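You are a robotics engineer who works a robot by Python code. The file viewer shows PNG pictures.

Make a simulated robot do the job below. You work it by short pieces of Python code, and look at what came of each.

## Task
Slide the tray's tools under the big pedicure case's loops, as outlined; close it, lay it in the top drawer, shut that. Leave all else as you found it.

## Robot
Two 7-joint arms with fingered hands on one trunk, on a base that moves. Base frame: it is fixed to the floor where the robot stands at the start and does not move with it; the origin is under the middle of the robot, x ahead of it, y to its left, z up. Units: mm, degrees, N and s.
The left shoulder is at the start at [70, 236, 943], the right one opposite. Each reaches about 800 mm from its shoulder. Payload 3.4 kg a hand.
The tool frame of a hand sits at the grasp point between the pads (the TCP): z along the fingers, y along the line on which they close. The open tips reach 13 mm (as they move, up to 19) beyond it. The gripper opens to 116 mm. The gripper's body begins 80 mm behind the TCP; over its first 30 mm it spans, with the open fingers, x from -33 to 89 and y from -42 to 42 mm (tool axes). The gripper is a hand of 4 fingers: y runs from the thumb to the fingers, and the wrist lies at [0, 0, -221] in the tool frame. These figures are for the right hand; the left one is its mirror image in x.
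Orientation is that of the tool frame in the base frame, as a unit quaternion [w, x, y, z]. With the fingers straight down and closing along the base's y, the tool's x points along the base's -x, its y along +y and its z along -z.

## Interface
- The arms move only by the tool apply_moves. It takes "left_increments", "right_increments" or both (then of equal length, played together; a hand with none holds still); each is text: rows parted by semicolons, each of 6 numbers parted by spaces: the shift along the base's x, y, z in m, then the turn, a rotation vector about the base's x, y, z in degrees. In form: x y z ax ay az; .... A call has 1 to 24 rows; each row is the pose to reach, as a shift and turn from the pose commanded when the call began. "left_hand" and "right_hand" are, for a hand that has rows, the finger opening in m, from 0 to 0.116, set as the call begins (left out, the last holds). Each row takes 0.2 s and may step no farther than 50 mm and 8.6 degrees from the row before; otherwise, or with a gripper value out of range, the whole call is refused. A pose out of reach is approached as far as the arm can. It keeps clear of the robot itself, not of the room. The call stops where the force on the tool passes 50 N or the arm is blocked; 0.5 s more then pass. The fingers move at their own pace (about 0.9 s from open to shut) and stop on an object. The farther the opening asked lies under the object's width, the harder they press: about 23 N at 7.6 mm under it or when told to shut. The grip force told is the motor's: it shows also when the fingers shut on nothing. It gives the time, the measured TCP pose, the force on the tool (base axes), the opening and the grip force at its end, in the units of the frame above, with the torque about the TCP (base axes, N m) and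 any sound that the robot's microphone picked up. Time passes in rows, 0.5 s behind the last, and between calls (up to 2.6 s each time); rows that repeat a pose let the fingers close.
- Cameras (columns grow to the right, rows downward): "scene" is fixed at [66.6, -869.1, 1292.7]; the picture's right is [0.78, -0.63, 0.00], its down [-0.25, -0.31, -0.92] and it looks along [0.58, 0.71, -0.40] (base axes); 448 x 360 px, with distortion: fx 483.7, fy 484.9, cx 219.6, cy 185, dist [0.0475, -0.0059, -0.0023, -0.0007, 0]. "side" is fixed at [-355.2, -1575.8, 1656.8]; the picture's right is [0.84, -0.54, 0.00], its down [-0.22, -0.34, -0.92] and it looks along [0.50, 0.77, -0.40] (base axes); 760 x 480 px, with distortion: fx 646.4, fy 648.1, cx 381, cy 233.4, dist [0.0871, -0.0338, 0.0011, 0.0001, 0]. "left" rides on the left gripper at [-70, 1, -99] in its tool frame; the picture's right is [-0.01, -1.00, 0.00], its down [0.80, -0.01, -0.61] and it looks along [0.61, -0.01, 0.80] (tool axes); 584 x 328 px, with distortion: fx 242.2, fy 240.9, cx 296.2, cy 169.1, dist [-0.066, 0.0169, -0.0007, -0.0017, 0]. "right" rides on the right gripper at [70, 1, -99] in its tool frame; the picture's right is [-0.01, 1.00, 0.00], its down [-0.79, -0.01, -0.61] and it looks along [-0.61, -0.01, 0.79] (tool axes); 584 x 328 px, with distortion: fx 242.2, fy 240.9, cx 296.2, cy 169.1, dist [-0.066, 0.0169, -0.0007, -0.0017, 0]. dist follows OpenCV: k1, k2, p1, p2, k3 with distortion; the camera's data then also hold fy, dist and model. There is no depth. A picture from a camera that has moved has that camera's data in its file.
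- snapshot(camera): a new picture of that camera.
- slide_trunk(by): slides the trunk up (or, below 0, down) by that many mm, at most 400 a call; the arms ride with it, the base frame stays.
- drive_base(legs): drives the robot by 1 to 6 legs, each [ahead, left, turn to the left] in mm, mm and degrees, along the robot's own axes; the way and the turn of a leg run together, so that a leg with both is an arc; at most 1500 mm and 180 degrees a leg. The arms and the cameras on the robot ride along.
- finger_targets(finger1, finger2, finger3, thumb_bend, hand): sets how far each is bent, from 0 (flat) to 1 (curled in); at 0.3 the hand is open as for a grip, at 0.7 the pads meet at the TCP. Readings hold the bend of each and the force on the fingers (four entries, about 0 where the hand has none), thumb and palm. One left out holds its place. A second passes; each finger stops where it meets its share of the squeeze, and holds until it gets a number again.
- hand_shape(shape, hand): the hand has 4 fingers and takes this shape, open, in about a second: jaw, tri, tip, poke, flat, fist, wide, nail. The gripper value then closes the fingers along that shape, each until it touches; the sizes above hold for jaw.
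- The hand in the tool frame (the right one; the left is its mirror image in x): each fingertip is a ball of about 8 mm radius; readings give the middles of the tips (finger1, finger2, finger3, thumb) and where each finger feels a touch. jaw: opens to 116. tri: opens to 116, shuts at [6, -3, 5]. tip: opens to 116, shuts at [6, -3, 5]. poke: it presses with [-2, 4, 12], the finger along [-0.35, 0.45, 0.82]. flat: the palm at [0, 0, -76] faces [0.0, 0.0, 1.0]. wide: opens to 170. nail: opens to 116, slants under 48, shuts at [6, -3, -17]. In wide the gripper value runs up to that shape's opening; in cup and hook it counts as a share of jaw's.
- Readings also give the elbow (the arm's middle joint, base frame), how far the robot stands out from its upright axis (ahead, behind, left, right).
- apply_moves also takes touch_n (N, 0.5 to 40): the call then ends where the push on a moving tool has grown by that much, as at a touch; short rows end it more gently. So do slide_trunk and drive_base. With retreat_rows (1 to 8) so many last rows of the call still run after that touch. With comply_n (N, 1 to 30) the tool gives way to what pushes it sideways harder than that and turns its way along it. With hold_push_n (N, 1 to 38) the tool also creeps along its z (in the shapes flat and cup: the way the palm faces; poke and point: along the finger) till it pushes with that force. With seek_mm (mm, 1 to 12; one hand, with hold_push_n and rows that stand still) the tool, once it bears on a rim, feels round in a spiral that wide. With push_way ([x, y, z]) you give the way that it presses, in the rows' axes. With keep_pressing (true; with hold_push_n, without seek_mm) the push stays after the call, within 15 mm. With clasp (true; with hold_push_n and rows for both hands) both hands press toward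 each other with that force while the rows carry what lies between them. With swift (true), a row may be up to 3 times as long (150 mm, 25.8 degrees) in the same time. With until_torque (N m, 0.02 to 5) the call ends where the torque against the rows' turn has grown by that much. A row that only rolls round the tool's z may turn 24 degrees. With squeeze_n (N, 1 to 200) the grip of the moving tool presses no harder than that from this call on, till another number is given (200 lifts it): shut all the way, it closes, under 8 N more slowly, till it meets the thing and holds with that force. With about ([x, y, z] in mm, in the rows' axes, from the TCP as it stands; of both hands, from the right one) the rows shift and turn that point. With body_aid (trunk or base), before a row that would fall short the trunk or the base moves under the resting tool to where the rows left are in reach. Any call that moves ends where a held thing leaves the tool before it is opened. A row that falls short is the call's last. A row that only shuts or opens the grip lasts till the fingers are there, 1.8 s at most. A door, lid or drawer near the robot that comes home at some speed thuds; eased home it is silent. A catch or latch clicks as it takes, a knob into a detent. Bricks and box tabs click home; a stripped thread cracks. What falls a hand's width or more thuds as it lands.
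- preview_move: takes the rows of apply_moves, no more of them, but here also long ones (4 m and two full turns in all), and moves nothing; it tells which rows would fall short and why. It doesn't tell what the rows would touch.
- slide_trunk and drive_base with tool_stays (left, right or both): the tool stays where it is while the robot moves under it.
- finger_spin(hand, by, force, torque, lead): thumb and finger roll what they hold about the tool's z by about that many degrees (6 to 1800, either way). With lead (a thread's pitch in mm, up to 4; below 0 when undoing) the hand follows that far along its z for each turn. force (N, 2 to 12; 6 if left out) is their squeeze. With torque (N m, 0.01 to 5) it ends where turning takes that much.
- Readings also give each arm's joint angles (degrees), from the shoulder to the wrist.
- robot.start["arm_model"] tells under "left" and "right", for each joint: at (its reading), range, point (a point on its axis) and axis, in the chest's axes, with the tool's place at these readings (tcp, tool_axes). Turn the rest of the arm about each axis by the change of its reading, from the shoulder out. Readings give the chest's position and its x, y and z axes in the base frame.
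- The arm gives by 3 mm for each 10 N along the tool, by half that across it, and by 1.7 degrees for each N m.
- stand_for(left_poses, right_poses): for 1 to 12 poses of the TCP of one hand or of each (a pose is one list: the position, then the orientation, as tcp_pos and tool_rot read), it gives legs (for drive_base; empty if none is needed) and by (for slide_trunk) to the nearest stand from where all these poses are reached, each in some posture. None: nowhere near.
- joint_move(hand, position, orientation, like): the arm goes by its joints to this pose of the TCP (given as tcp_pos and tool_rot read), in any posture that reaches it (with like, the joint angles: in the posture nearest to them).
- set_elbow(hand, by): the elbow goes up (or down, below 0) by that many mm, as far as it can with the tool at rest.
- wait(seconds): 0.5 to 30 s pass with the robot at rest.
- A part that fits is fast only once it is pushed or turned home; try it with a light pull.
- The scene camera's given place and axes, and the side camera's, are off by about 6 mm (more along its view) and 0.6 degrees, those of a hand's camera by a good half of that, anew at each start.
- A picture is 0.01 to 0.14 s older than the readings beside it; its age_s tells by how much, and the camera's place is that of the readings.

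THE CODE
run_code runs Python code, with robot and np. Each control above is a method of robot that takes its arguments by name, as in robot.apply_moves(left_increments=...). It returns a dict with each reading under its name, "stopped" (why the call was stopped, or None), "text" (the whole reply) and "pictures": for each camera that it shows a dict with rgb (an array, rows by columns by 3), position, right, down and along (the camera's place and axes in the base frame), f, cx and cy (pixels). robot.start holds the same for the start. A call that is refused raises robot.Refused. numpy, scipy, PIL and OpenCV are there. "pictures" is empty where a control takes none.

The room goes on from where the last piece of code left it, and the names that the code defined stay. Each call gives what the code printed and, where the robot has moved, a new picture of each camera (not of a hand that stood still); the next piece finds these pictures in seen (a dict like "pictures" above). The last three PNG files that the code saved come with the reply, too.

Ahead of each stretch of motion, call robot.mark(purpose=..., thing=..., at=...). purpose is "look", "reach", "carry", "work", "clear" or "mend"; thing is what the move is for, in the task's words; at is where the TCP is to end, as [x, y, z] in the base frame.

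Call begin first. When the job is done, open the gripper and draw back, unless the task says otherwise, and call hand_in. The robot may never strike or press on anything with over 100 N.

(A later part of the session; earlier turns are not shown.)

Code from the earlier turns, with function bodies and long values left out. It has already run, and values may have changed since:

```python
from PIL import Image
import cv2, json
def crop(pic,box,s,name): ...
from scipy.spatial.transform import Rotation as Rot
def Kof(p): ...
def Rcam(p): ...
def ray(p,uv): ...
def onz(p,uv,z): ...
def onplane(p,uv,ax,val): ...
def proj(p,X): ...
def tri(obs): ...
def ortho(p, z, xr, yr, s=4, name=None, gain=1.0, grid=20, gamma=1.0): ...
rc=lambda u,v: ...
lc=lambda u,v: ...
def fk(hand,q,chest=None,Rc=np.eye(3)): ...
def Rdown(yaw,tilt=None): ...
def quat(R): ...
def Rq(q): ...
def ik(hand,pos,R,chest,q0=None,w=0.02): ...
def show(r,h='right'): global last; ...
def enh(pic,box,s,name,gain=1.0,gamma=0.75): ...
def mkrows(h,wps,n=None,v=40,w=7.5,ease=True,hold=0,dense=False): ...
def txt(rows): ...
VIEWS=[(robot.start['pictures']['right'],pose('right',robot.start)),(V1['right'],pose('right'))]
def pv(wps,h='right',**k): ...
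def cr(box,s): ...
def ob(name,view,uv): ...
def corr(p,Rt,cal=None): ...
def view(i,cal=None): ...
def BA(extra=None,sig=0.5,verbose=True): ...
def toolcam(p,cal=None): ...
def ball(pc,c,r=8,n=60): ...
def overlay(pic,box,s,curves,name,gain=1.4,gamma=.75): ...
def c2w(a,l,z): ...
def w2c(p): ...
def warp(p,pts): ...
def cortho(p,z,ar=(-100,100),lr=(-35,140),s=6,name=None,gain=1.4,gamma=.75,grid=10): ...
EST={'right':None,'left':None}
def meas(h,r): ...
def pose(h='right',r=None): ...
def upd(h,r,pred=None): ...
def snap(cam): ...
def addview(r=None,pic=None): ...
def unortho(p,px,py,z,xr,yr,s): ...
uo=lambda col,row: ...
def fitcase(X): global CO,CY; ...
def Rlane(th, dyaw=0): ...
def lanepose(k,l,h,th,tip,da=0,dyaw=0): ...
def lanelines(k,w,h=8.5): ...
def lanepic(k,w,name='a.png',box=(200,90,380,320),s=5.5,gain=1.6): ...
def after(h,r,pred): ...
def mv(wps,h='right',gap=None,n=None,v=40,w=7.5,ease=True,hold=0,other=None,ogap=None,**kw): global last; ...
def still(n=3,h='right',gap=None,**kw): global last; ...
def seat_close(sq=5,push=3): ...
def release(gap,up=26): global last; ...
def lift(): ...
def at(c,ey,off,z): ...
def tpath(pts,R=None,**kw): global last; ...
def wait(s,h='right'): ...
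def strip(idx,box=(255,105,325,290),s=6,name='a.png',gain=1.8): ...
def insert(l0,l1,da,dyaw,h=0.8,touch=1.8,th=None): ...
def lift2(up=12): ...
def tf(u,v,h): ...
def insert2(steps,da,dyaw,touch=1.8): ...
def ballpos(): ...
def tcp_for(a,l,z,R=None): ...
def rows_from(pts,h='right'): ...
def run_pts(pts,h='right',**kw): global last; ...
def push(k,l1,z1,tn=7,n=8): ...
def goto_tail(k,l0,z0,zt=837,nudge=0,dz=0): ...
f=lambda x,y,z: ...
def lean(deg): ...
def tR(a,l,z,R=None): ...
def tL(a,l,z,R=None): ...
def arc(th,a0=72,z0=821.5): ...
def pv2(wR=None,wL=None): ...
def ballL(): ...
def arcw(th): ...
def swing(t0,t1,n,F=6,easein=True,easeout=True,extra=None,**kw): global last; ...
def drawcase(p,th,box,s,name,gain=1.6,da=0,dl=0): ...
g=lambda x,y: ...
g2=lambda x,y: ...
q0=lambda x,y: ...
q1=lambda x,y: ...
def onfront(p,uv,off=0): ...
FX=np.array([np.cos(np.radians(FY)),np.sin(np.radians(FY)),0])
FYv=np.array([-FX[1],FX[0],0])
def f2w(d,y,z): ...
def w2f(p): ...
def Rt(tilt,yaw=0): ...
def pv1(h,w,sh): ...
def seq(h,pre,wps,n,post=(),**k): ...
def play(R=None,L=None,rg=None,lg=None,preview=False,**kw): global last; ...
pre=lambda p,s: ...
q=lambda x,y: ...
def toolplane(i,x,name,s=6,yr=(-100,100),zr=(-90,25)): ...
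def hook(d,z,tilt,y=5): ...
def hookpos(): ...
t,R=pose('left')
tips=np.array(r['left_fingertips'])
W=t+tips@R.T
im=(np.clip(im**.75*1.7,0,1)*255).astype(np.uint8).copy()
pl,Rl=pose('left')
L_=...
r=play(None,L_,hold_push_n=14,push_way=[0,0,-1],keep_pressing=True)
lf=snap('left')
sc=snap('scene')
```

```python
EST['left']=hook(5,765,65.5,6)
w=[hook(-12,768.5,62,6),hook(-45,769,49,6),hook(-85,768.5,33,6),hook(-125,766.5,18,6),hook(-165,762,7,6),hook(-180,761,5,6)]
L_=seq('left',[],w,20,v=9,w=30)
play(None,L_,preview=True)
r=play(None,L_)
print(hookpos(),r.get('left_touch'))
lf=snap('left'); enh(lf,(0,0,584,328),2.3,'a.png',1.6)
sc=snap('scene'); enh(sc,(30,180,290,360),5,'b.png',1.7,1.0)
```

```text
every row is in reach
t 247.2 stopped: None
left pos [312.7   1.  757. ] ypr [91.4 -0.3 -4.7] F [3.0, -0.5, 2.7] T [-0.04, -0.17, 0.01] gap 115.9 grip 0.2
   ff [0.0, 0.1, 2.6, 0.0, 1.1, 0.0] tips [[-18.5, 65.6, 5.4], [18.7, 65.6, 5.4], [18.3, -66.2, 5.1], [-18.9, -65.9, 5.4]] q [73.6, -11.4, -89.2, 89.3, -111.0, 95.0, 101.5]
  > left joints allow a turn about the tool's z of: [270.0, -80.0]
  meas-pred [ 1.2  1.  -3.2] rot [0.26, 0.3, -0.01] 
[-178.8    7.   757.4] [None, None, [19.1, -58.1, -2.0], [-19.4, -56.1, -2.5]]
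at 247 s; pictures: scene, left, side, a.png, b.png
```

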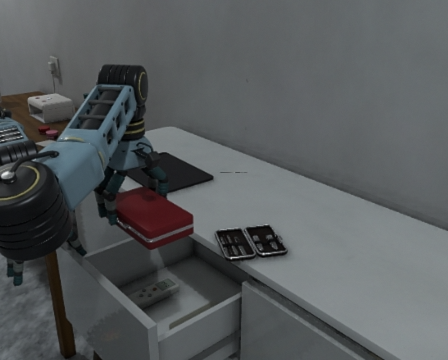

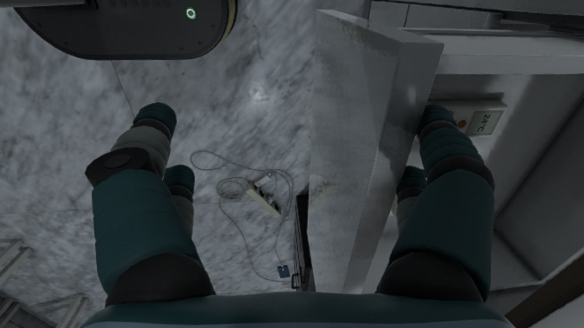

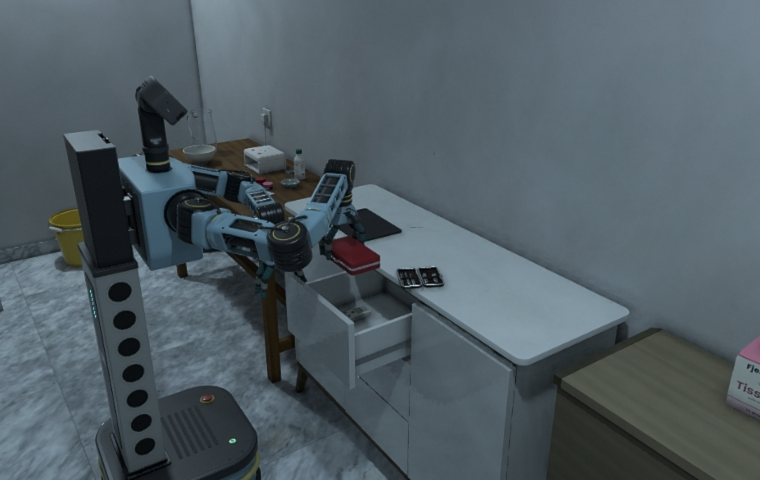

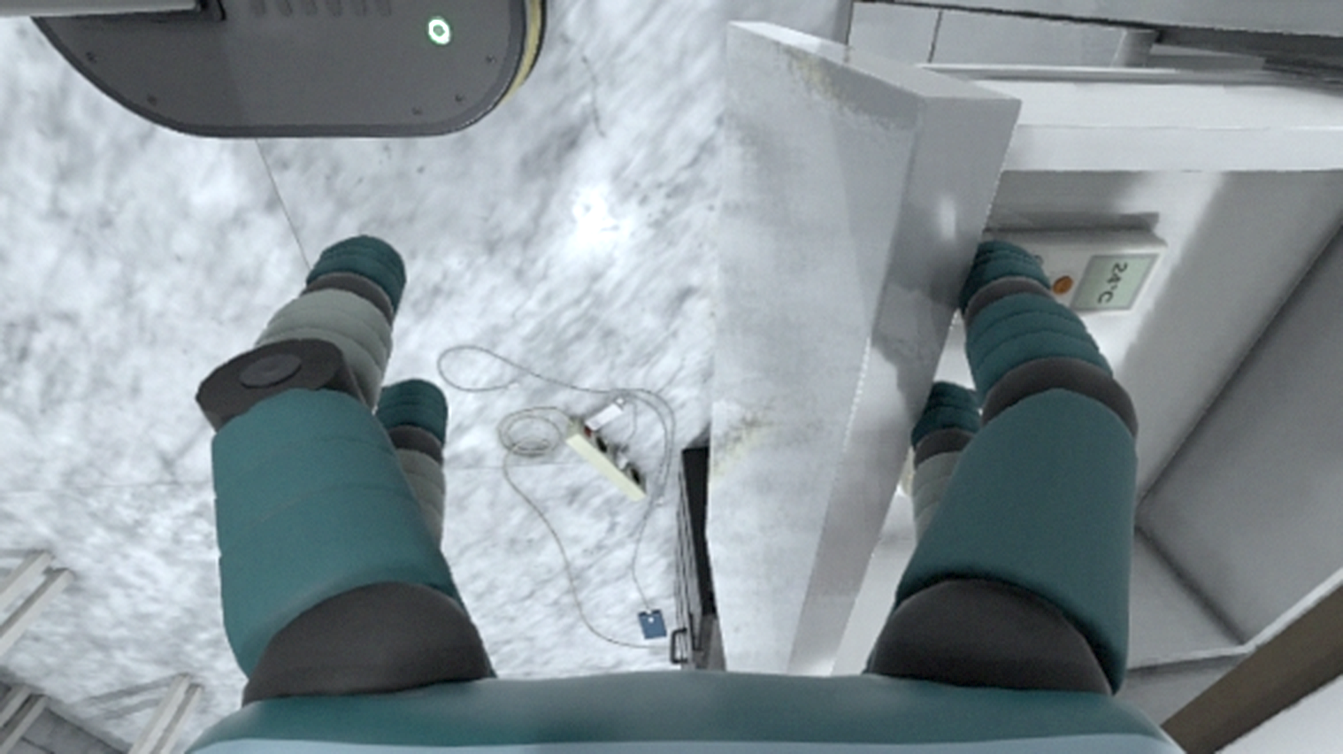

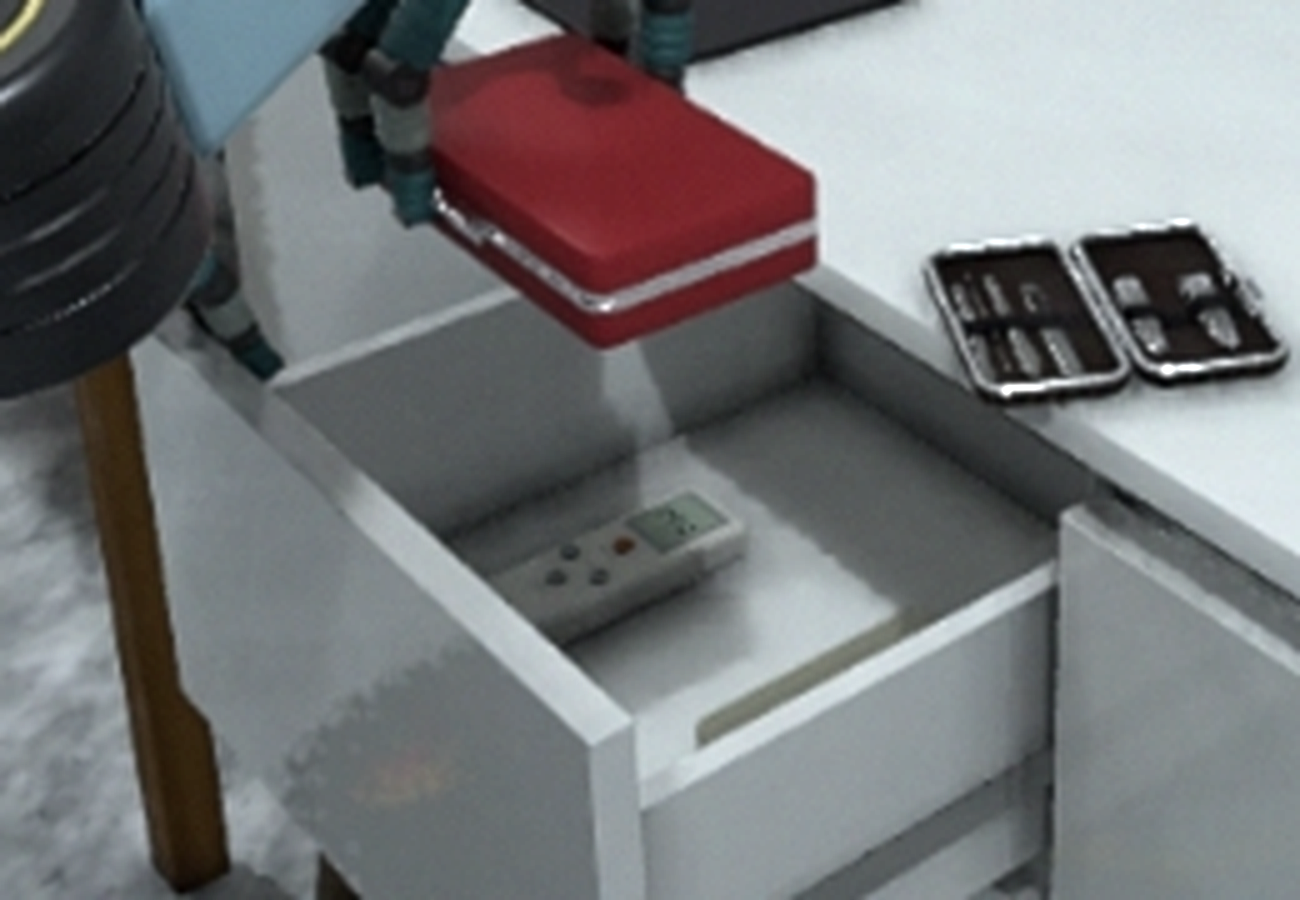

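```python
robot.mark(purpose='clear',thing='top drawer (let go of its front)',at=f2w(-105,70,860).round(1).tolist())
pl,Rl=pose('left')
L_=seq('left',[(pl+4*FX+[0,0,6],None)],[(pl+14*FX+[0,4,40],None),(f2w(-160,45,845),Rt(2)),(f2w(-105,70,860),Rt(0))],7)
r=play(None,L_)
lf=snap('left'); enh(lf,(0,0,584,328),2.3,'a.png',1.6)
sc=snap('scene')
ortho(lf,610,(330,680),(-340,100),s=3,name='b.png',gain=1.7,gamma=.8)
```

```text
t 249.5 stopped: None
left pos [450.   64.5 860.1] ypr [91.3  0.1  0.1] F [0.4, -0.3, 0.3] T [-0.01, -0.01, 0.02] gap 115.0 grip 0.0
   ff [0.1, 0.1, 0.0, 0.0, 0.0, 0.1] tips [[-18.5, 65.6, 5.4], [18.7, 65.6, 5.4], [18.5, -65.9, 4.2], [-18.8, -66.3, 4.6]] q [85.5, -2.3, -77.2, 73.4, -98.2, 100.9, 76.1]
  > left joints allow a turn about the tool's z of: [240.0, -100.0]
  meas-pred [-1.1 -2.9  0.1] rot [-0.08, 0.08, -0.1]
at 249 s; pictures: scene, left, side, a.png, b.png
```

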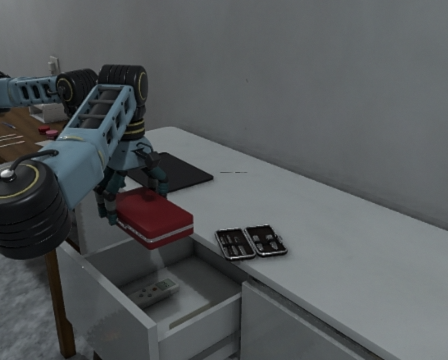

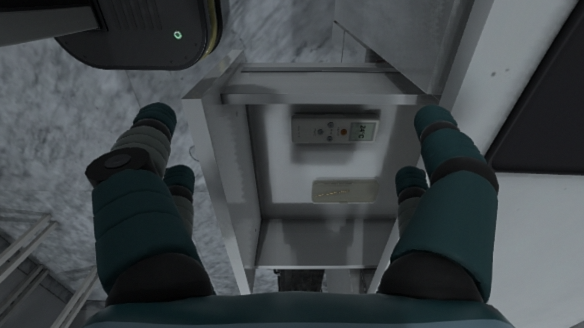

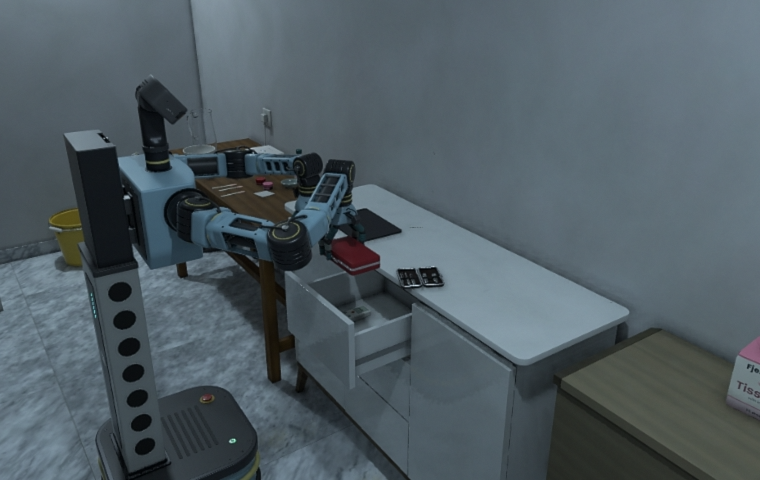

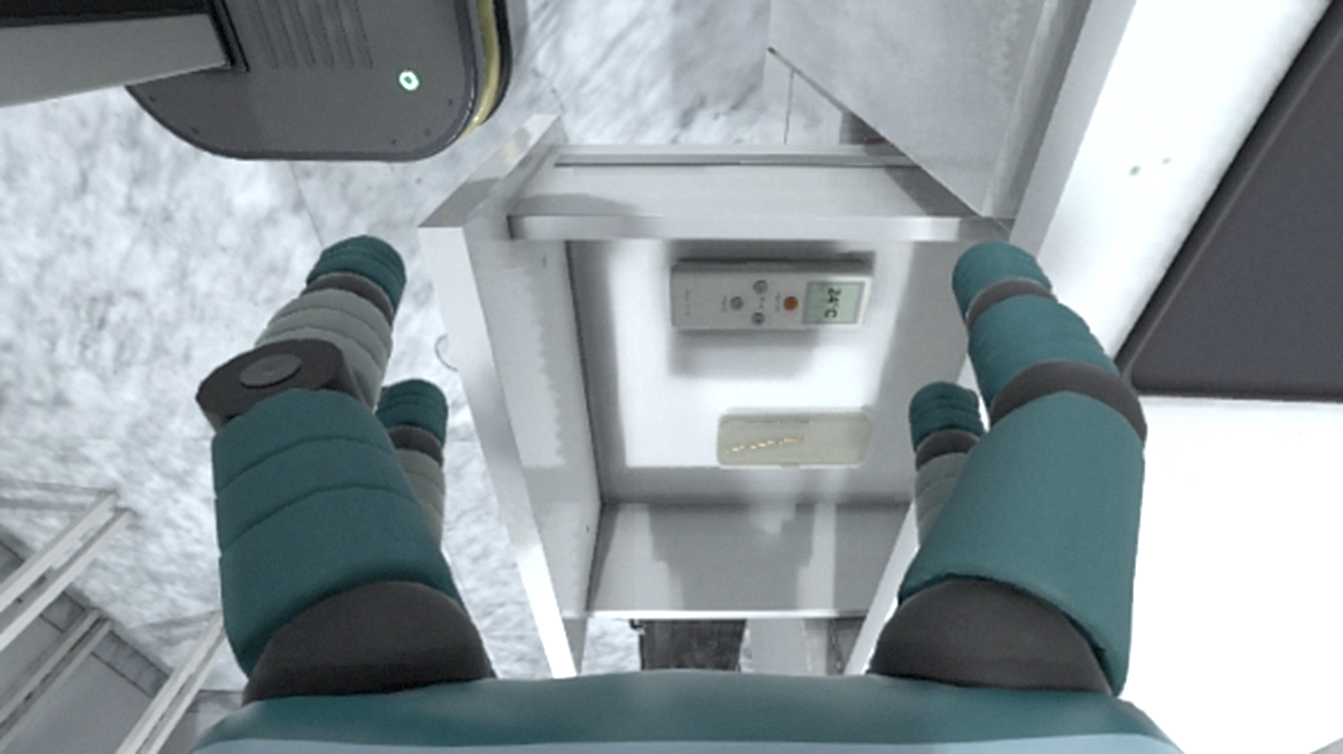

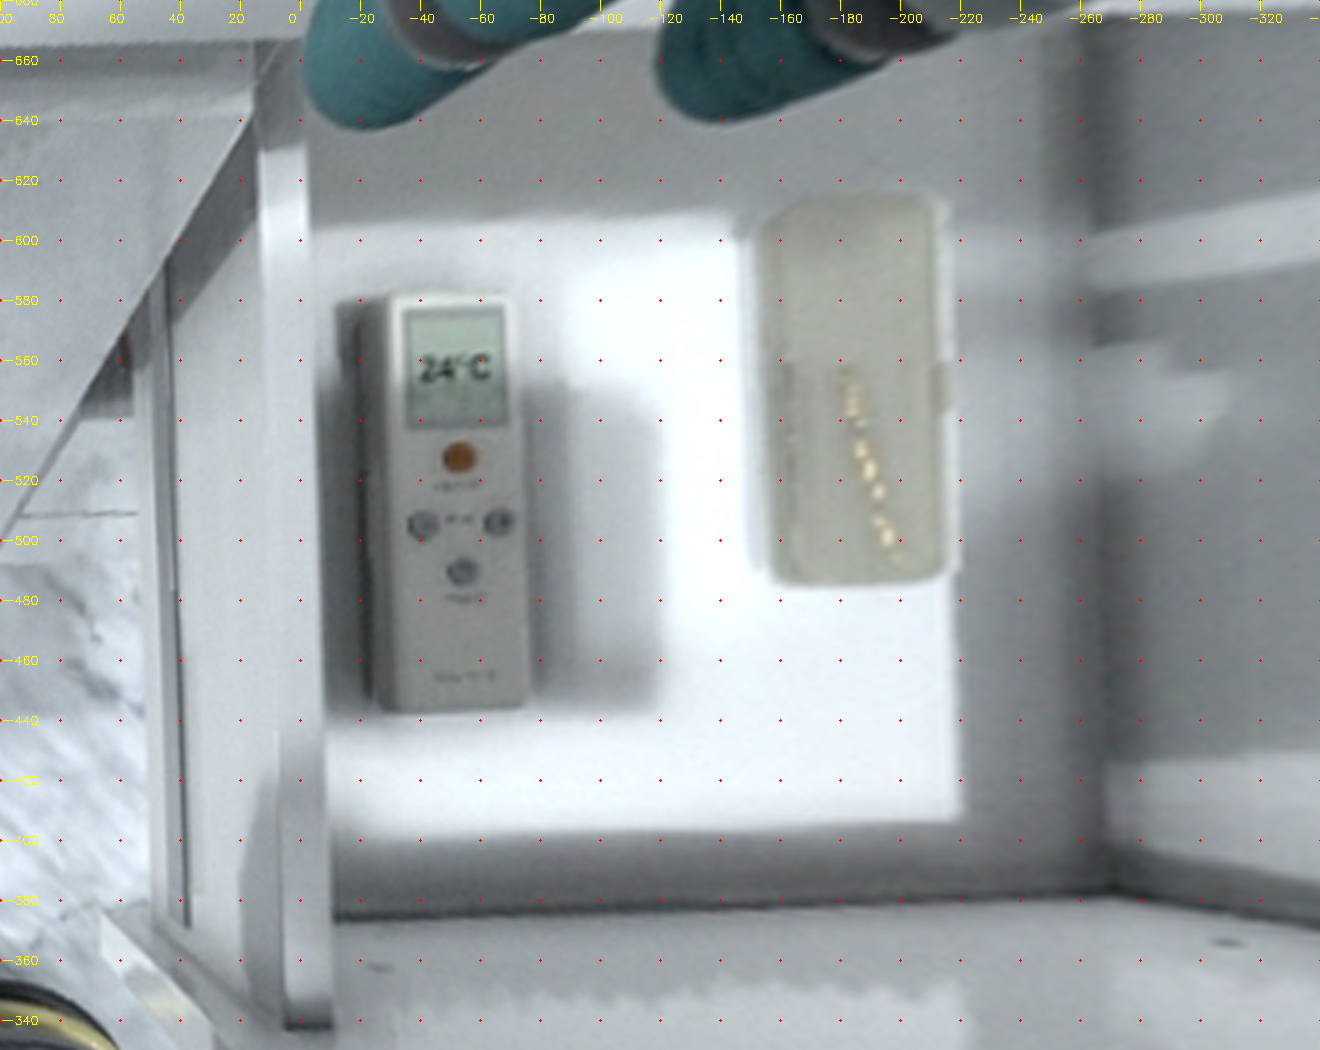

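```python
lfB=dict(lf); lfB['rgb']=np.mean([snap('left')['rgb'].astype(float) for _ in range(8)],0).astype(np.uint8)
scB=dict(sc); scB['rgb']=np.mean([snap('scene')['rgb'].astype(float) for _ in range(8)],0).astype(np.uint8)
t,R=pose('left'); Rc=np.array([lf['right'],lf['down'],lf['along']]).T
camT=R.T@(np.array(lf['position'])-t); camR=R.T@Rc; print(camT)
R1=Rot.from_euler('ZYX',[91.4,-0.3,-4.7],degrees=True).as_matrix()@np.diag([-1.,1,-1]); t1=np.array([312.7,1,757])
lfH=dict(lf); lfH['position']=t1+R1@camT; lfH['right'],lfH['down'],lfH['along']=(R1@camR).T
q=lambda x,y:(x/2.3-.5,y/2.3-.5); qs=lambda x,y:(30+x/5-.5,180+y/5-.5)
print('orange LL',tri([(lfH,q(1063,284)),(lfB,q(790,303))]),'LS',tri([(scB,qs(623,545)),(lfB,q(790,303))]))
print('panel back top left LL',tri([(lfH,q(1021,99)),(lfB,q(464,227))]))
print('panel front top left LL',tri([(lfH,q(924,97)),(lfB,q(420,227))]))
print('panel front bottom left LL',tri([(lfH,q(728,22)),(lfB,q(535,114))]))
print('floor back right (H) on z',[w2f(onz(lfH,q(1137,527),z)).round(0).tolist() for z in (580,595,610,625)])
print('floor front right (B) on z',[w2f(onz(lfB,q(603,503),z)).round(0).tolist() for z in (580,595,610,625)])
print('floor back left (scene) on z',[w2f(onz(scB,qs(818,375),z)).round(0).tolist() for z in (580,595,610,625)])
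enh(lfB,(210,80,420,280),6,'a.png',1.7,1.0)
enh(scB,(70,230,260,360),7,'b.png',1.9,1.0)
```

```text
[-69.2   2.6 -98.3]
orange LL (array([526.5, -50.9, 611.5]), [0.7, 0.7]) LS (array([529.4, -45.7, 627.9]), [6.8, 6.8])
panel back top left LL (array([366.4,  55.9, 758.3]), [0.6, 0.6])
panel front top left LL (array([349.4,  55.3, 757.6]), [0.6, 0.6])
panel front bottom left LL (array([347.7,  55.5, 550. ]), [0.6, 0.6])
floor back right (H) on z [[185.0, -312.0, 580.0], [161.0, -291.0, 595.0], [137.0, -270.0, 610.0], [113.0, -249.0, 625.0]]
floor front right (B) on z [[-187.0, -299.0, 580.0], [-184.0, -282.0, 595.0], [-181.0, -264.0, 610.0], [-178.0, -247.0, 625.0]]
floor back left (scene) on z [[185.0, 79.0, 580.0], [170.0, 59.0, 595.0], [155.0, 39.0, 610.0], [141.0, 20.0, 625.0]]
at 249 s; pictures: a.png, b.png
```

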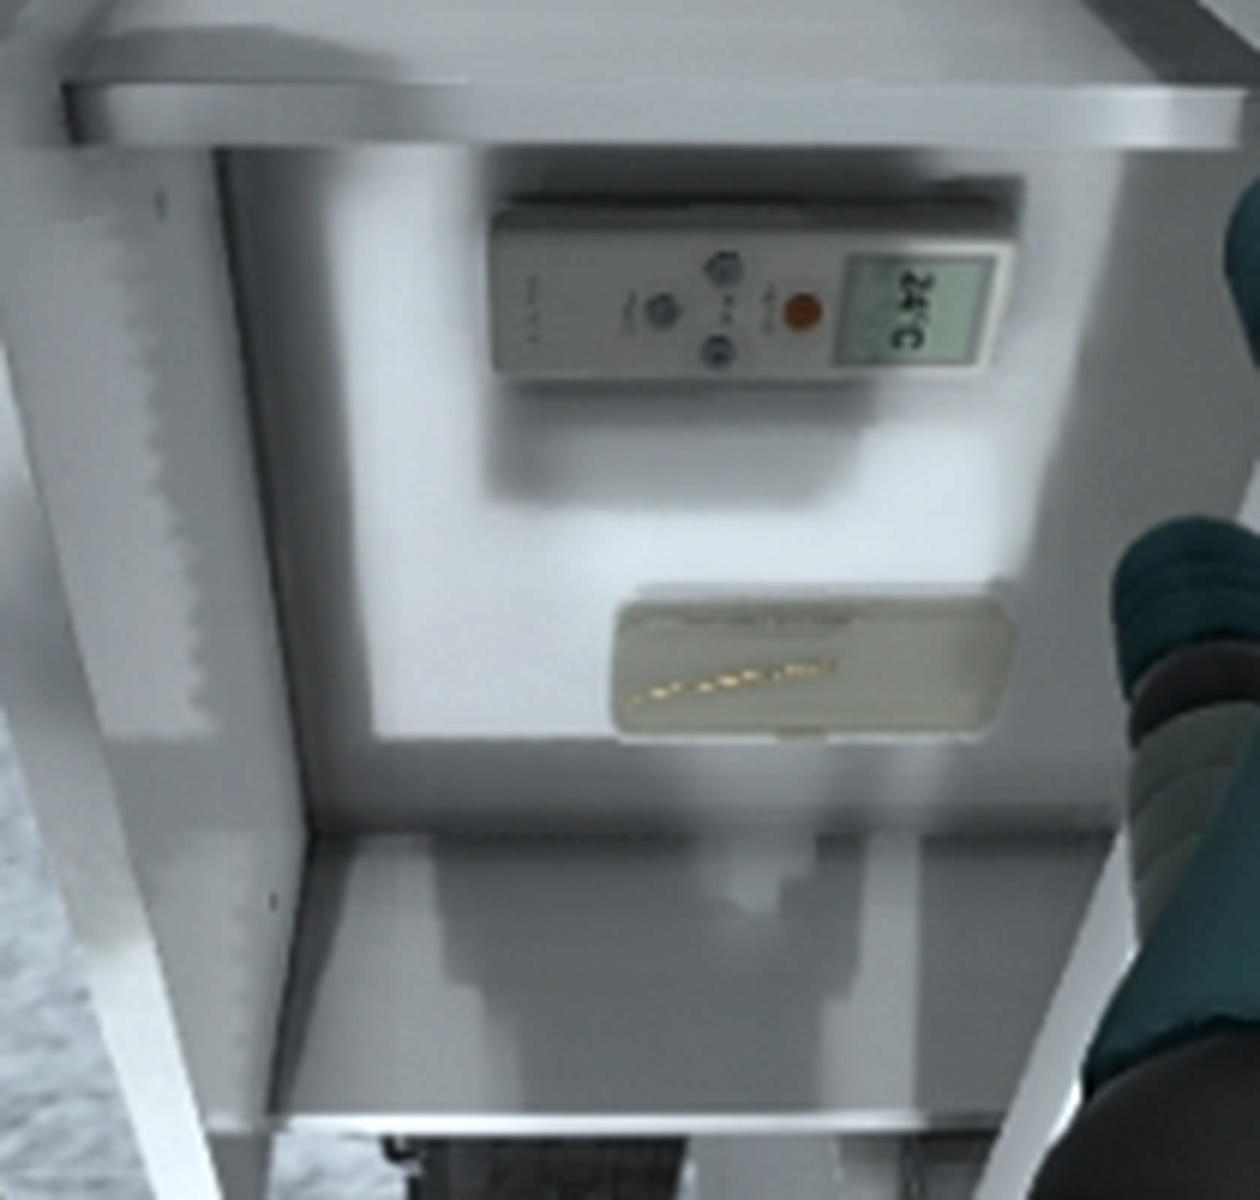

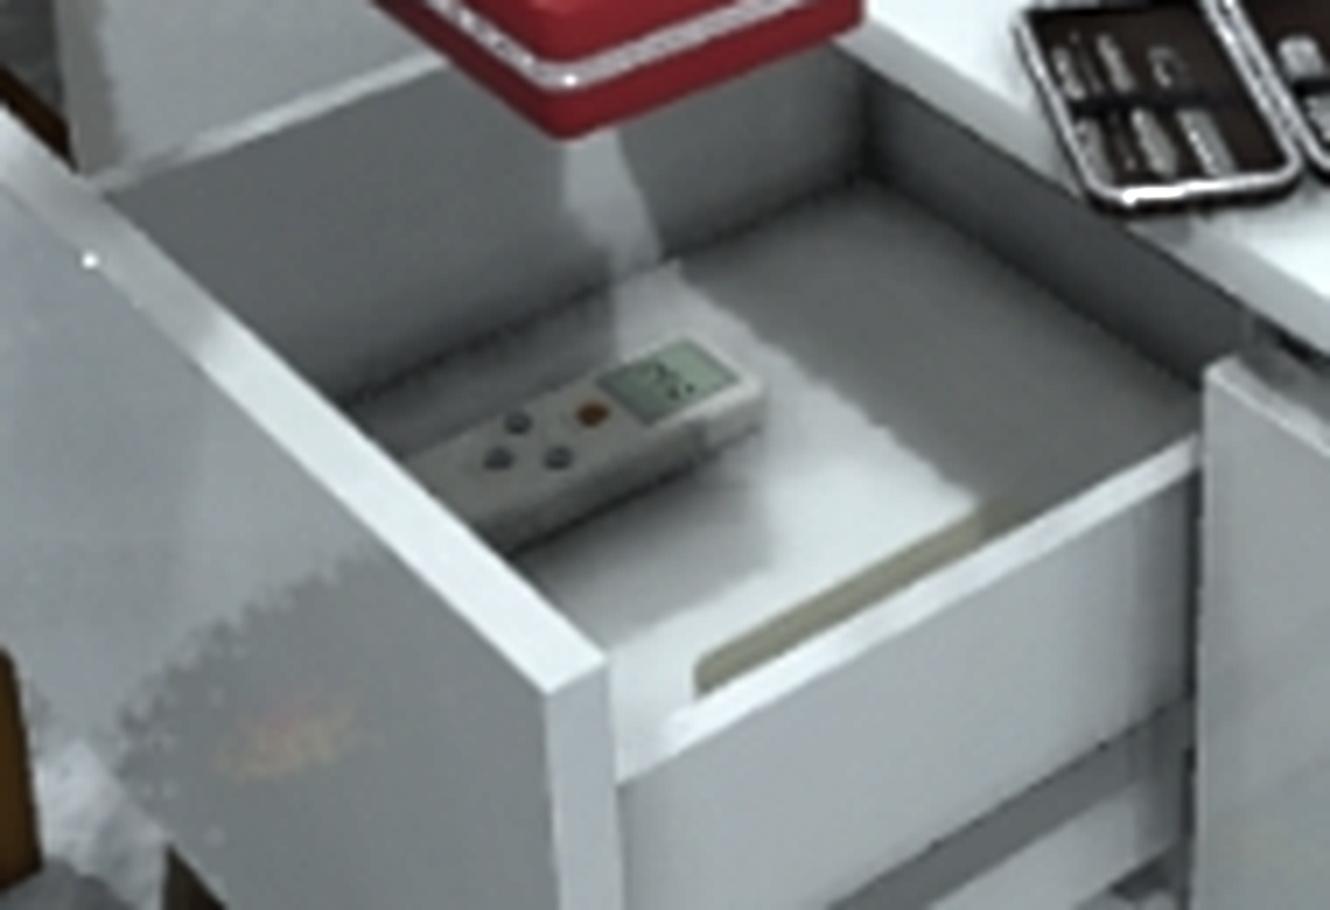

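```python
from scipy.optimize import least_squares
qS=lambda x,y:(70+x/7-.5,230+y/7-.5); qB=lambda x,y:(210+x/6-.5,80+y/6-.5); qS8=lambda x,y:(120+x/8-.5,190+y/8-.5)
YL,YR,ZT,ZB=61.5,-303.0,765.2,559.5; YC=(YL+YR)/2
names=['D','t','zw','zf','w','tw','db','ox','oy','oz']; x0=[-206,18,725,600,155,11,145,-33,-50,620]
obs=[('B',q(420,227),lambda m,s:(m['D'],YL,ZT)),('B',q(464,227),lambda m,s:(m['D']+m['t'],YL,ZT)),('B',q(535,114),lambda m,s:(m['D'],YL,ZB)),
('B',qB(312,832),lambda m,s:(m['D']+m['t'],YC-m['w'],m['zf'])),('B',qB(1110,832),lambda m,s:(100+s,YC-m['w'],m['zf'])),('B',qB(215,150),lambda m,s:(m['D']+m['t'],s,m['zf'])),
('B',qB(64,82),lambda m,s:(m['D']+m['t'],YC+m['w']+m['tw'],m['zw'])),('B',qB(72,146),lambda m,s:(m['D']+m['t'],YC+m['w'],m['zw'])),('B',qB(1200,149),lambda m,s:(s,YC+m['w'],m['zw'])),
('B',qB(272,1114),lambda m,s:(m['D']+m['t'],YC-m['w'],m['zw'])),('B',qB(1000,1114),lambda m,s:(s,YC-m['w'],m['zw'])),('B',qB(803,311),lambda m,s:(m['ox'],m['oy'],m['oz'])),
('B',q(1136,2),lambda m,s:(0,130+s,810)),('B',q(1036,258),lambda m,s:(0,50+s,810)),('B',q(872,672),lambda m,s:(0,-250+s,810)),
('H',q(924,97),lambda m,s:(m['D'],YL,ZT)),('H',q(1021,99),lambda m,s:(m['D']+m['t'],YL,ZT)),('H',q(728,22),lambda m,s:(m['D'],YL,ZB)),
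('H',q(1100,126),lambda m,s:(-150+s,YC+m['w']+m['tw'],m['zw'])),('H',q(1100,171),lambda m,s:(-150+s,YC+m['w'],m['zw'])),('H',q(1137,527),lambda m,s:(m['db'],YC-m['w'],m['zf'])),('H',q(1063,284),lambda m,s:(m['ox'],m['oy'],m['oz'])),
('S',qS(550,692),lambda m,s:(m['D'],YR,ZT)),('S',qS(606,660),lambda m,s:(m['D']+m['t'],YR,ZT)),('S',qS(90,260),lambda m,s:(m['D'],-60+s,ZT)),
('S',qS(900,628),lambda m,s:(-80+s,YC-m['w']-m['tw'],m['zw'])),('S',qS(900,592),lambda m,s:(-80+s,YC-m['w'],m['zw'])),('S',qS(300,118),lambda m,s:(-100+s,YC+m['w'],m['zw'])),
('S',qS(865,172),lambda m,s:(m['db'],YC+m['w'],m['zf'])),('S',qS(400,378),lambda m,s:(-80+s,YC+m['w'],m['zf'])),('S',qS(591,413),lambda m,s:(m['ox'],m['oy'],m['oz'])),
('S',qS8(190,98),lambda m,s:(0,30+s,810)),('S',qS8(1280,778),lambda m,s:(0,-400+s,810)),('S',qS8(980,738),lambda m,s:(0,YR,ZT)),('S',qS8(188,762),lambda m,s:(0,YL,558))]
CAMS={'B':lfB,'H':lfH,'S':scB}; SG={'B':(2.5,.45),'H':(2.5,.6),'S':(6,.6)}
def mod(p,v):
    p=dict(p); Rm=Rot.from_rotvec(np.radians(v[3:])).as_matrix(); p['position']=np.array(p['position'])+v[:3]
    for k in ('right','down','along'): p[k]=Rm@np.array(p[k])
    return p
def res(x):
    m=dict(zip(names,x[:10])); cs={k:mod(CAMS[k],x[10+6*i:16+6*i]) for i,k in enumerate('BHS')}; out=[]
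    for j,(k,uv,f) in enumerate(obs): out+=list((proj(cs[k],f2w(*f(m,x[28+j]))).ravel()-uv)/0.6)
    for i,k in enumerate('BHS'): v=x[10+6*i:16+6*i]; out+=list(v[:3]/SG[k][0])+list(v[3:]/SG[k][1])
    return np.r_[out,x[28:]/300]
sol=least_squares(res,np.r_[x0,np.zeros(18+len(obs))],loss='soft_l1')
M=dict(zip(names,sol.x[:10].round(1))); print(M); print(sol.x[10:28].reshape(3,6).round(2)); print((sol.fun[:2*len(obs)]*.6).reshape(-1,2).round(1).tolist())
cov=np.linalg.inv(sol.jac.T@sol.jac); print(np.sqrt(np.diag(cov))[:10].round(1))
lfC=mod(lfB,sol.x[10:16]); scC=mod(scB,sol.x[22:28])
def fortho(p,z,dr=(-215,60),yr=(-300,70),s=3.4,name='a.png',gain=1.7):
    A,Y=np.meshgrid(np.arange(dr[1],dr[0],-1/s),np.arange(yr[1],yr[0],-1/s),indexing='ij')
    pts=np.array([559.5,-70,0])+A[...,None]*FX+(Y[...,None]+70)*FYv+[0,0,z]
    im=warp(p,pts); im=(np.clip((im/255.)**.9*gain,0,1)*255).astype(np.uint8).copy()
    for ga in range(int(np.ceil(dr[0]/20))*20,dr[1]+1,20):
        r_=int((dr[1]-ga)*s); cv2.putText(im,str(ga),(2,r_+4),0,0.4,(255,0,0),1)
        for gl in range(int(np.ceil(yr[0]/20))*20,yr[1]+1,20): cv2.circle(im,(int((yr[1]-gl)*s),r_),1,(255,0,0),-1)
    for gl in range(int(np.ceil(yr[0]/20))*20,yr[1]+1,20): cv2.putText(im,str(gl),(int((yr[1]-gl)*s)-10,12),0,0.4,(255,0,0),1)
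    Image.fromarray(im).save(name); return im
fortho(lfC,M['zf'],name='a.png'); fortho(lfC,M['oz']-1,name='b.png'); _=fortho(scC,M['zf'],dr=(-215,160),s=2.6,name='c.png',gain=1.9)
```

```text
{'D': np.float64(-201.8), 't': np.float64(16.5), 'zw': np.float64(716.5), 'zf': np.float64(603.7), 'w': np.float64(157.3), 'tw': np.float64(11.4), 'db': np.float64(147.9), 'ox': np.float64(-32.7), 'oy': np.float64(-47.2), 'oz': np.float64(620.8)}
[[ 4.1 -1.1  2.9  0.1  0.1 -0.7]
 [ 9.1 -0.   1.2  0.1  0.1 -0.5]
 [-6.   0.1  4.7 -0.5  0.2  0.2]]
[[0.2, 0.3], [0.1, -0.0], [1.7, 0.1], [-0.0, 1.0], [0.0, 0.3], [0.1, -0.0], [-0.8, 0.2], [-0.1, 0.0], [0.0, -0.6], [-0.3, 0.1], [-0.0, -0.5], [-0.2, -1.0], [-0.0, -0.0], [0.9, 0.2], [-2.4, -0.3], [-0.2, 0.1], [0.2, -0.2], [0.1, 0.2], [0.0, -0.1], [-0.0, 0.2], [-0.5, -1.0], [0.5, 0.6], [-0.3, 0.3], [0.2, 0.5], [0.2, -0.3], [-0.1, -0.1], [-0.1, -0.1], [0.1, 0.4], [0.9, 0.0], [-0.1, -0.3], [-0.1, 0.9], [0.4, -0.9], [0.3, -0.7], [-2.4, -0.1], [-0.5, 0.4]]
[1.7 0.4 1.1 1.7 0.5 0.4 3.3 1.5 1.3 2.1]
at 249 s; pictures: a.png, b.png, c.png
```

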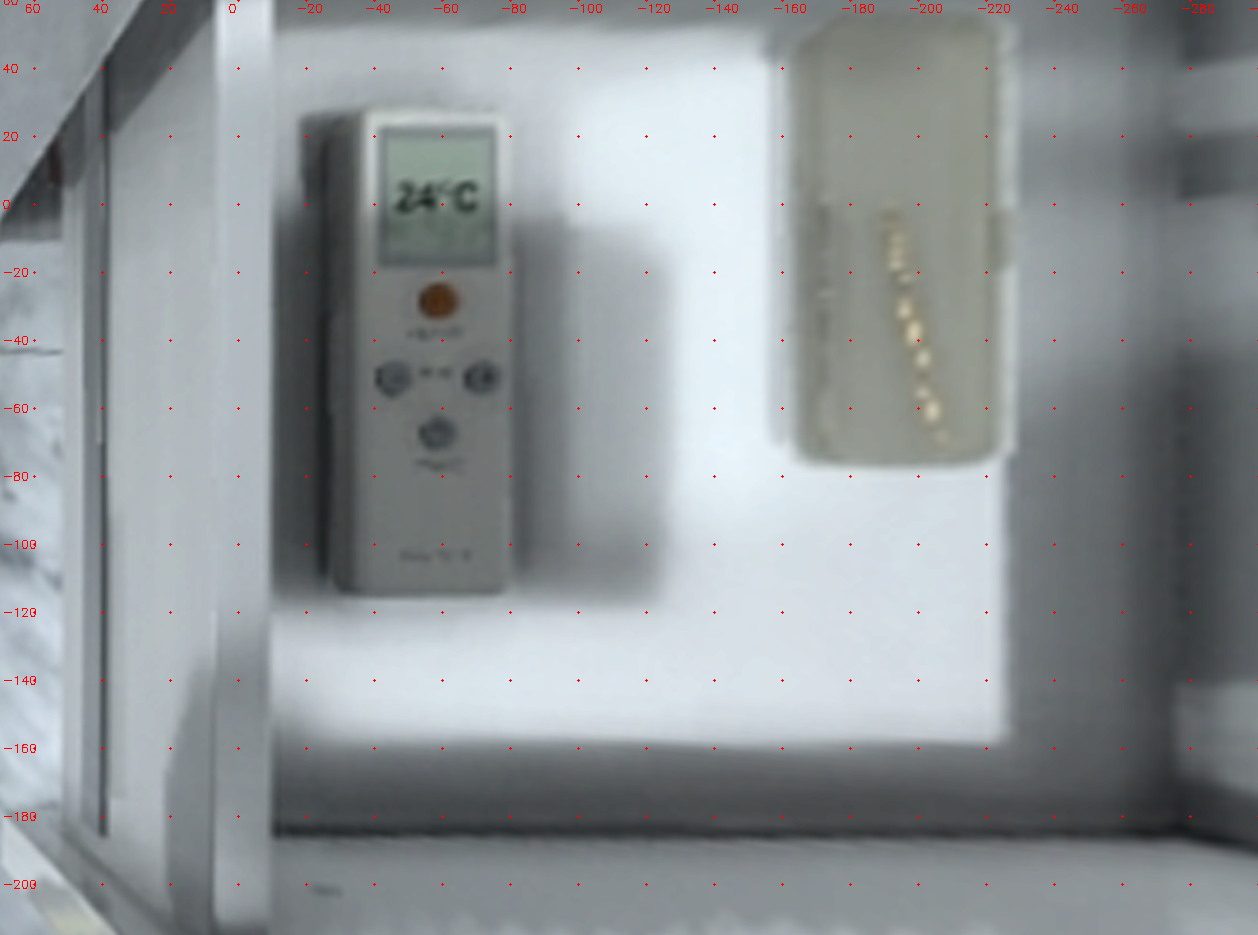

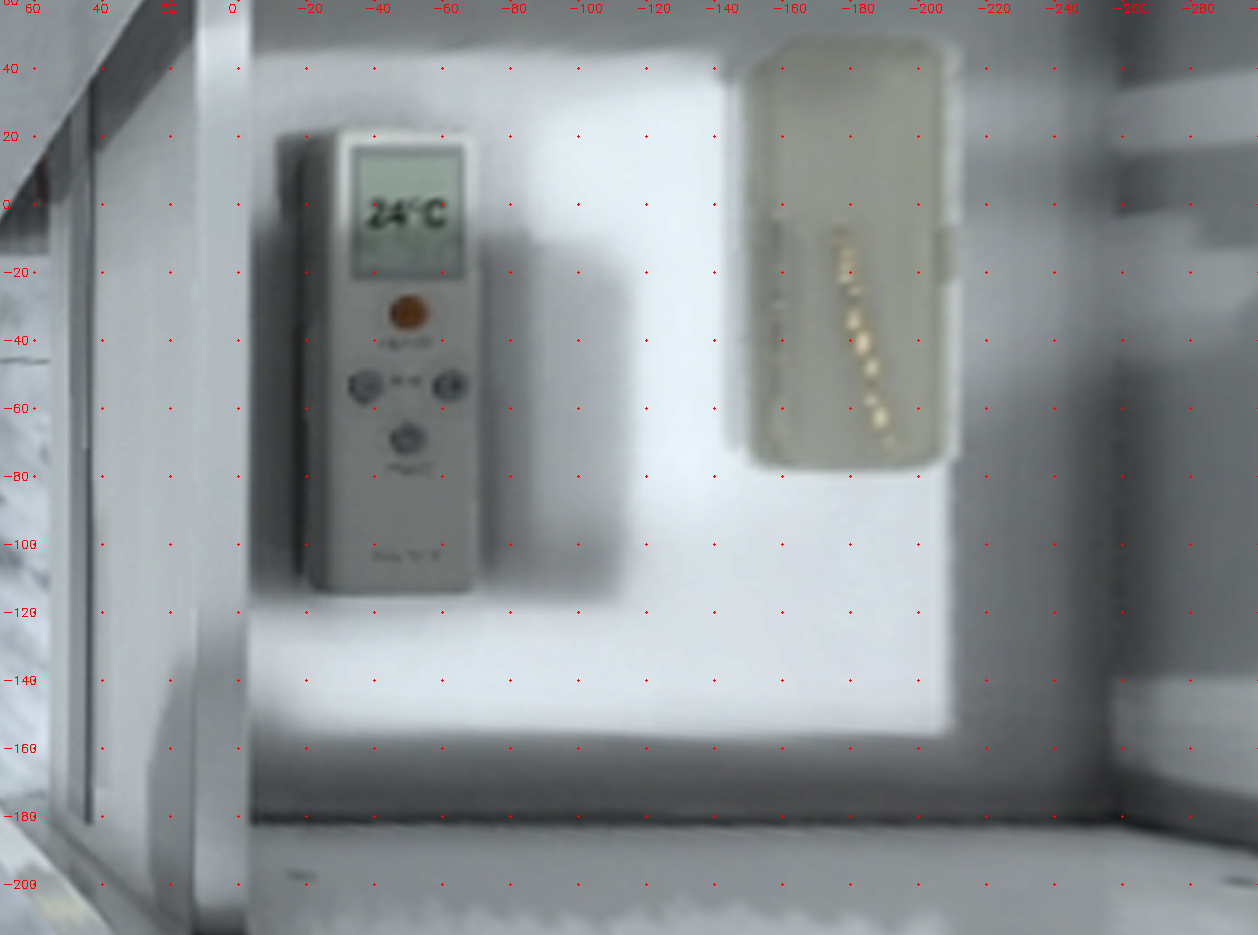

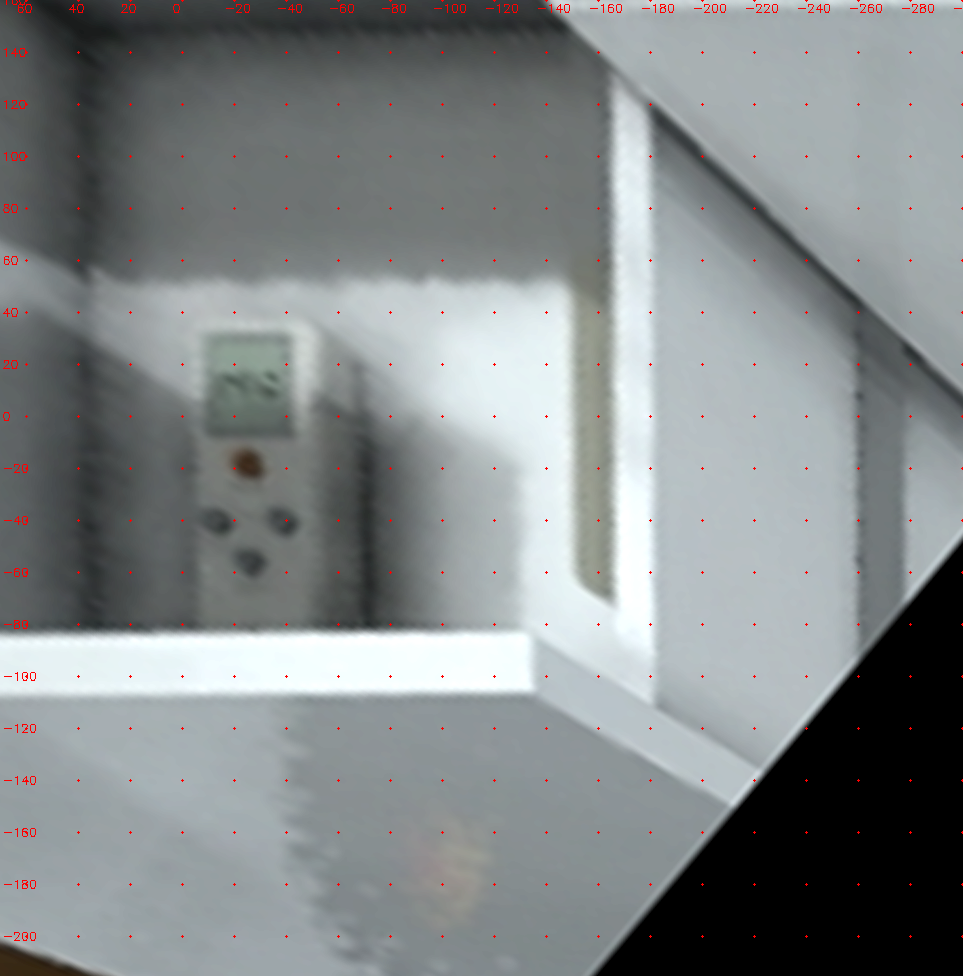

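```python
p=view(98); t,R=VIEWS[98][1]
def in_tool(uv,z):
    o,d=ray(p,uv); o=R.T@(o-t); d=R.T@d; return (o+d*(z-o[2])/d[2]).round(1)
print([in_tool(uv,-14.8).tolist() for uv in ((292,234),(128,2),(439,2),(196,205),(386,205))])
def rrect(cx,cy,hx,hy,r,n=60):
    pts=[]
    for sx,sy,a0 in ((1,1,0),(-1,1,90),(-1,-1,180),(1,-1,270)):
        for a in np.radians(np.linspace(a0,a0+90,8)): pts.append((cx+sx*(hx-r)+r*np.cos(a),cy+sy*(hy-r)+r*np.sin(a)))
    pts=np.array(pts+pts[:1]); return np.concatenate([np.linspace(pts[i],pts[i+1],max(2,int(np.linalg.norm(pts[i+1]-pts[i])))) for i in range(len(pts)-1)])
def sd(P,cx,cy,hx,hy,r):
    q_=np.abs(P-[cx,cy])-[hx-r,hy-r]; return np.linalg.norm(np.maximum(q_,0),axis=1)+np.minimum(q_.max(1),0)-r
shape=np.concatenate([rrect(0,-46,45.4,81.2,7),rrect(-47,-44,3.5,14,1)]+[rrect(a,b,10,9,8.9) for a in (-51,51) for b in (-19,19)])
def clear(v,all_=False):
    th=np.radians(v[2]); e=np.array([np.sin(th),np.cos(th)]); n=np.array([np.cos(th),-np.sin(th)])
    P=v[:2]+shape[:,:1]*n+shape[:,1:]*e
    c=[(P[:,0]+185.3).min(),(P[:,1]+278).min(),sd(P,-46.5,-48,68.5,23.5,4).min(),sd(P,-13,-189,64.5,27,6).min()]
    return c if all_ else min(c)
from scipy.optimize import minimize
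s=minimize(lambda v:-clear(v),[-119,-111,7],method='Nelder-Mead'); print(s.x,np.round(clear(s.x,True),1))
for v in ([-119,-110,7.5],[-120,-111,6],[-123,-111,0]): print(v,np.round(clear(np.array(v,float),True),1))
```

```text
[[-36.1, 1.3, -14.8], [71.5, -44.6, -14.8], [70.3, 47.2, -14.8], [-13.2, -45.9, -14.8], [-14.1, 48.5, -14.8]]
[-118.3 -109.8    8.8] [ 3.7 36.6  3.7  3.7]
[-119, -110, 7.5] [ 3.3 36.8  4.   3.3]
[-120, -111, 6] [ 2.6 36.5  5.   2.8]
[-123, -111, 0] [ 1.3 39.8  4.3  0.1]
at 249 s; pictures: none, as the robot has not moved
```

```python
RD=Rdown(91.4-8.6)
robot.mark(purpose='carry',thing='big pedicure case (into the top drawer)',at=f2w(-117.3,-110,623).round(1).tolist())
R_=seq('right',[],[(f2w(-112,-120,820),Rdown(86)),(f2w(-111,-111,730),RD),(f2w(-115,-110.5,650),RD)],14)
play(R_,None,preview=True)
r=play(R_,None)
print(w2f(pose('right')[0]),r.get('right_touch'))
lf=snap('left'); lf['rgb']=np.mean([snap('left')['rgb'].astype(float) for _ in range(6)],0).astype(np.uint8)
enh(lf,(190,70,430,290),5.4,'a.png',1.9,1.0)
sc=snap('scene'); enh(sc,(50,200,260,360),6.4,'b.png',1.9,1.0)
enh(view(-1),(0,0,584,328),2.3,'c.png',1.7)
```

```text
every row is in reach
t 253.0 stopped: None
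right pos [ 443.4 -112.7  651. ] ypr [83.2  0.1 -0.1] F [-0.3, 0.7, -1.7] T [0.12, -0.02, 0.01] gap 85.1 grip 23.3
   ff [24.2, 23.0, 21.6, 0.0, 25.6, 0.0] tips [[18.4, 51.8, 5.2], [-18.5, 51.9, 5.4], [-18.9, -50.0, 5.2], [19.6, -49.9, 4.1]] q [58.0, 56.8, -80.5, 100.9, -110.8, 76.2, 51.8]
  > right joints allow a turn about the tool's z of: [120.0, -220.0]
  meas-pred [-1.5  1.4  1.1] rot [-0.09, -0.08, 0.39] cam-read [1.3 1.5 0.1]
  view 99 est [ 444.1 -111.9  651.1] touch [[18.9, 46.8, 3.0], [-19.2, 46.8, 2.6], [-18.7, -44.7, 3.8], [19.2, -45.4, 3.6]]
[-116.4 -109.1  651.1] [[18.9, 46.8, 3.0], [-19.2, 46.8, 2.6], [-18.7, -44.7, 3.8], [19.2, -45.4, 3.6]]
at 253 s; pictures: scene, right, side, a.png, b.png, c.png
```

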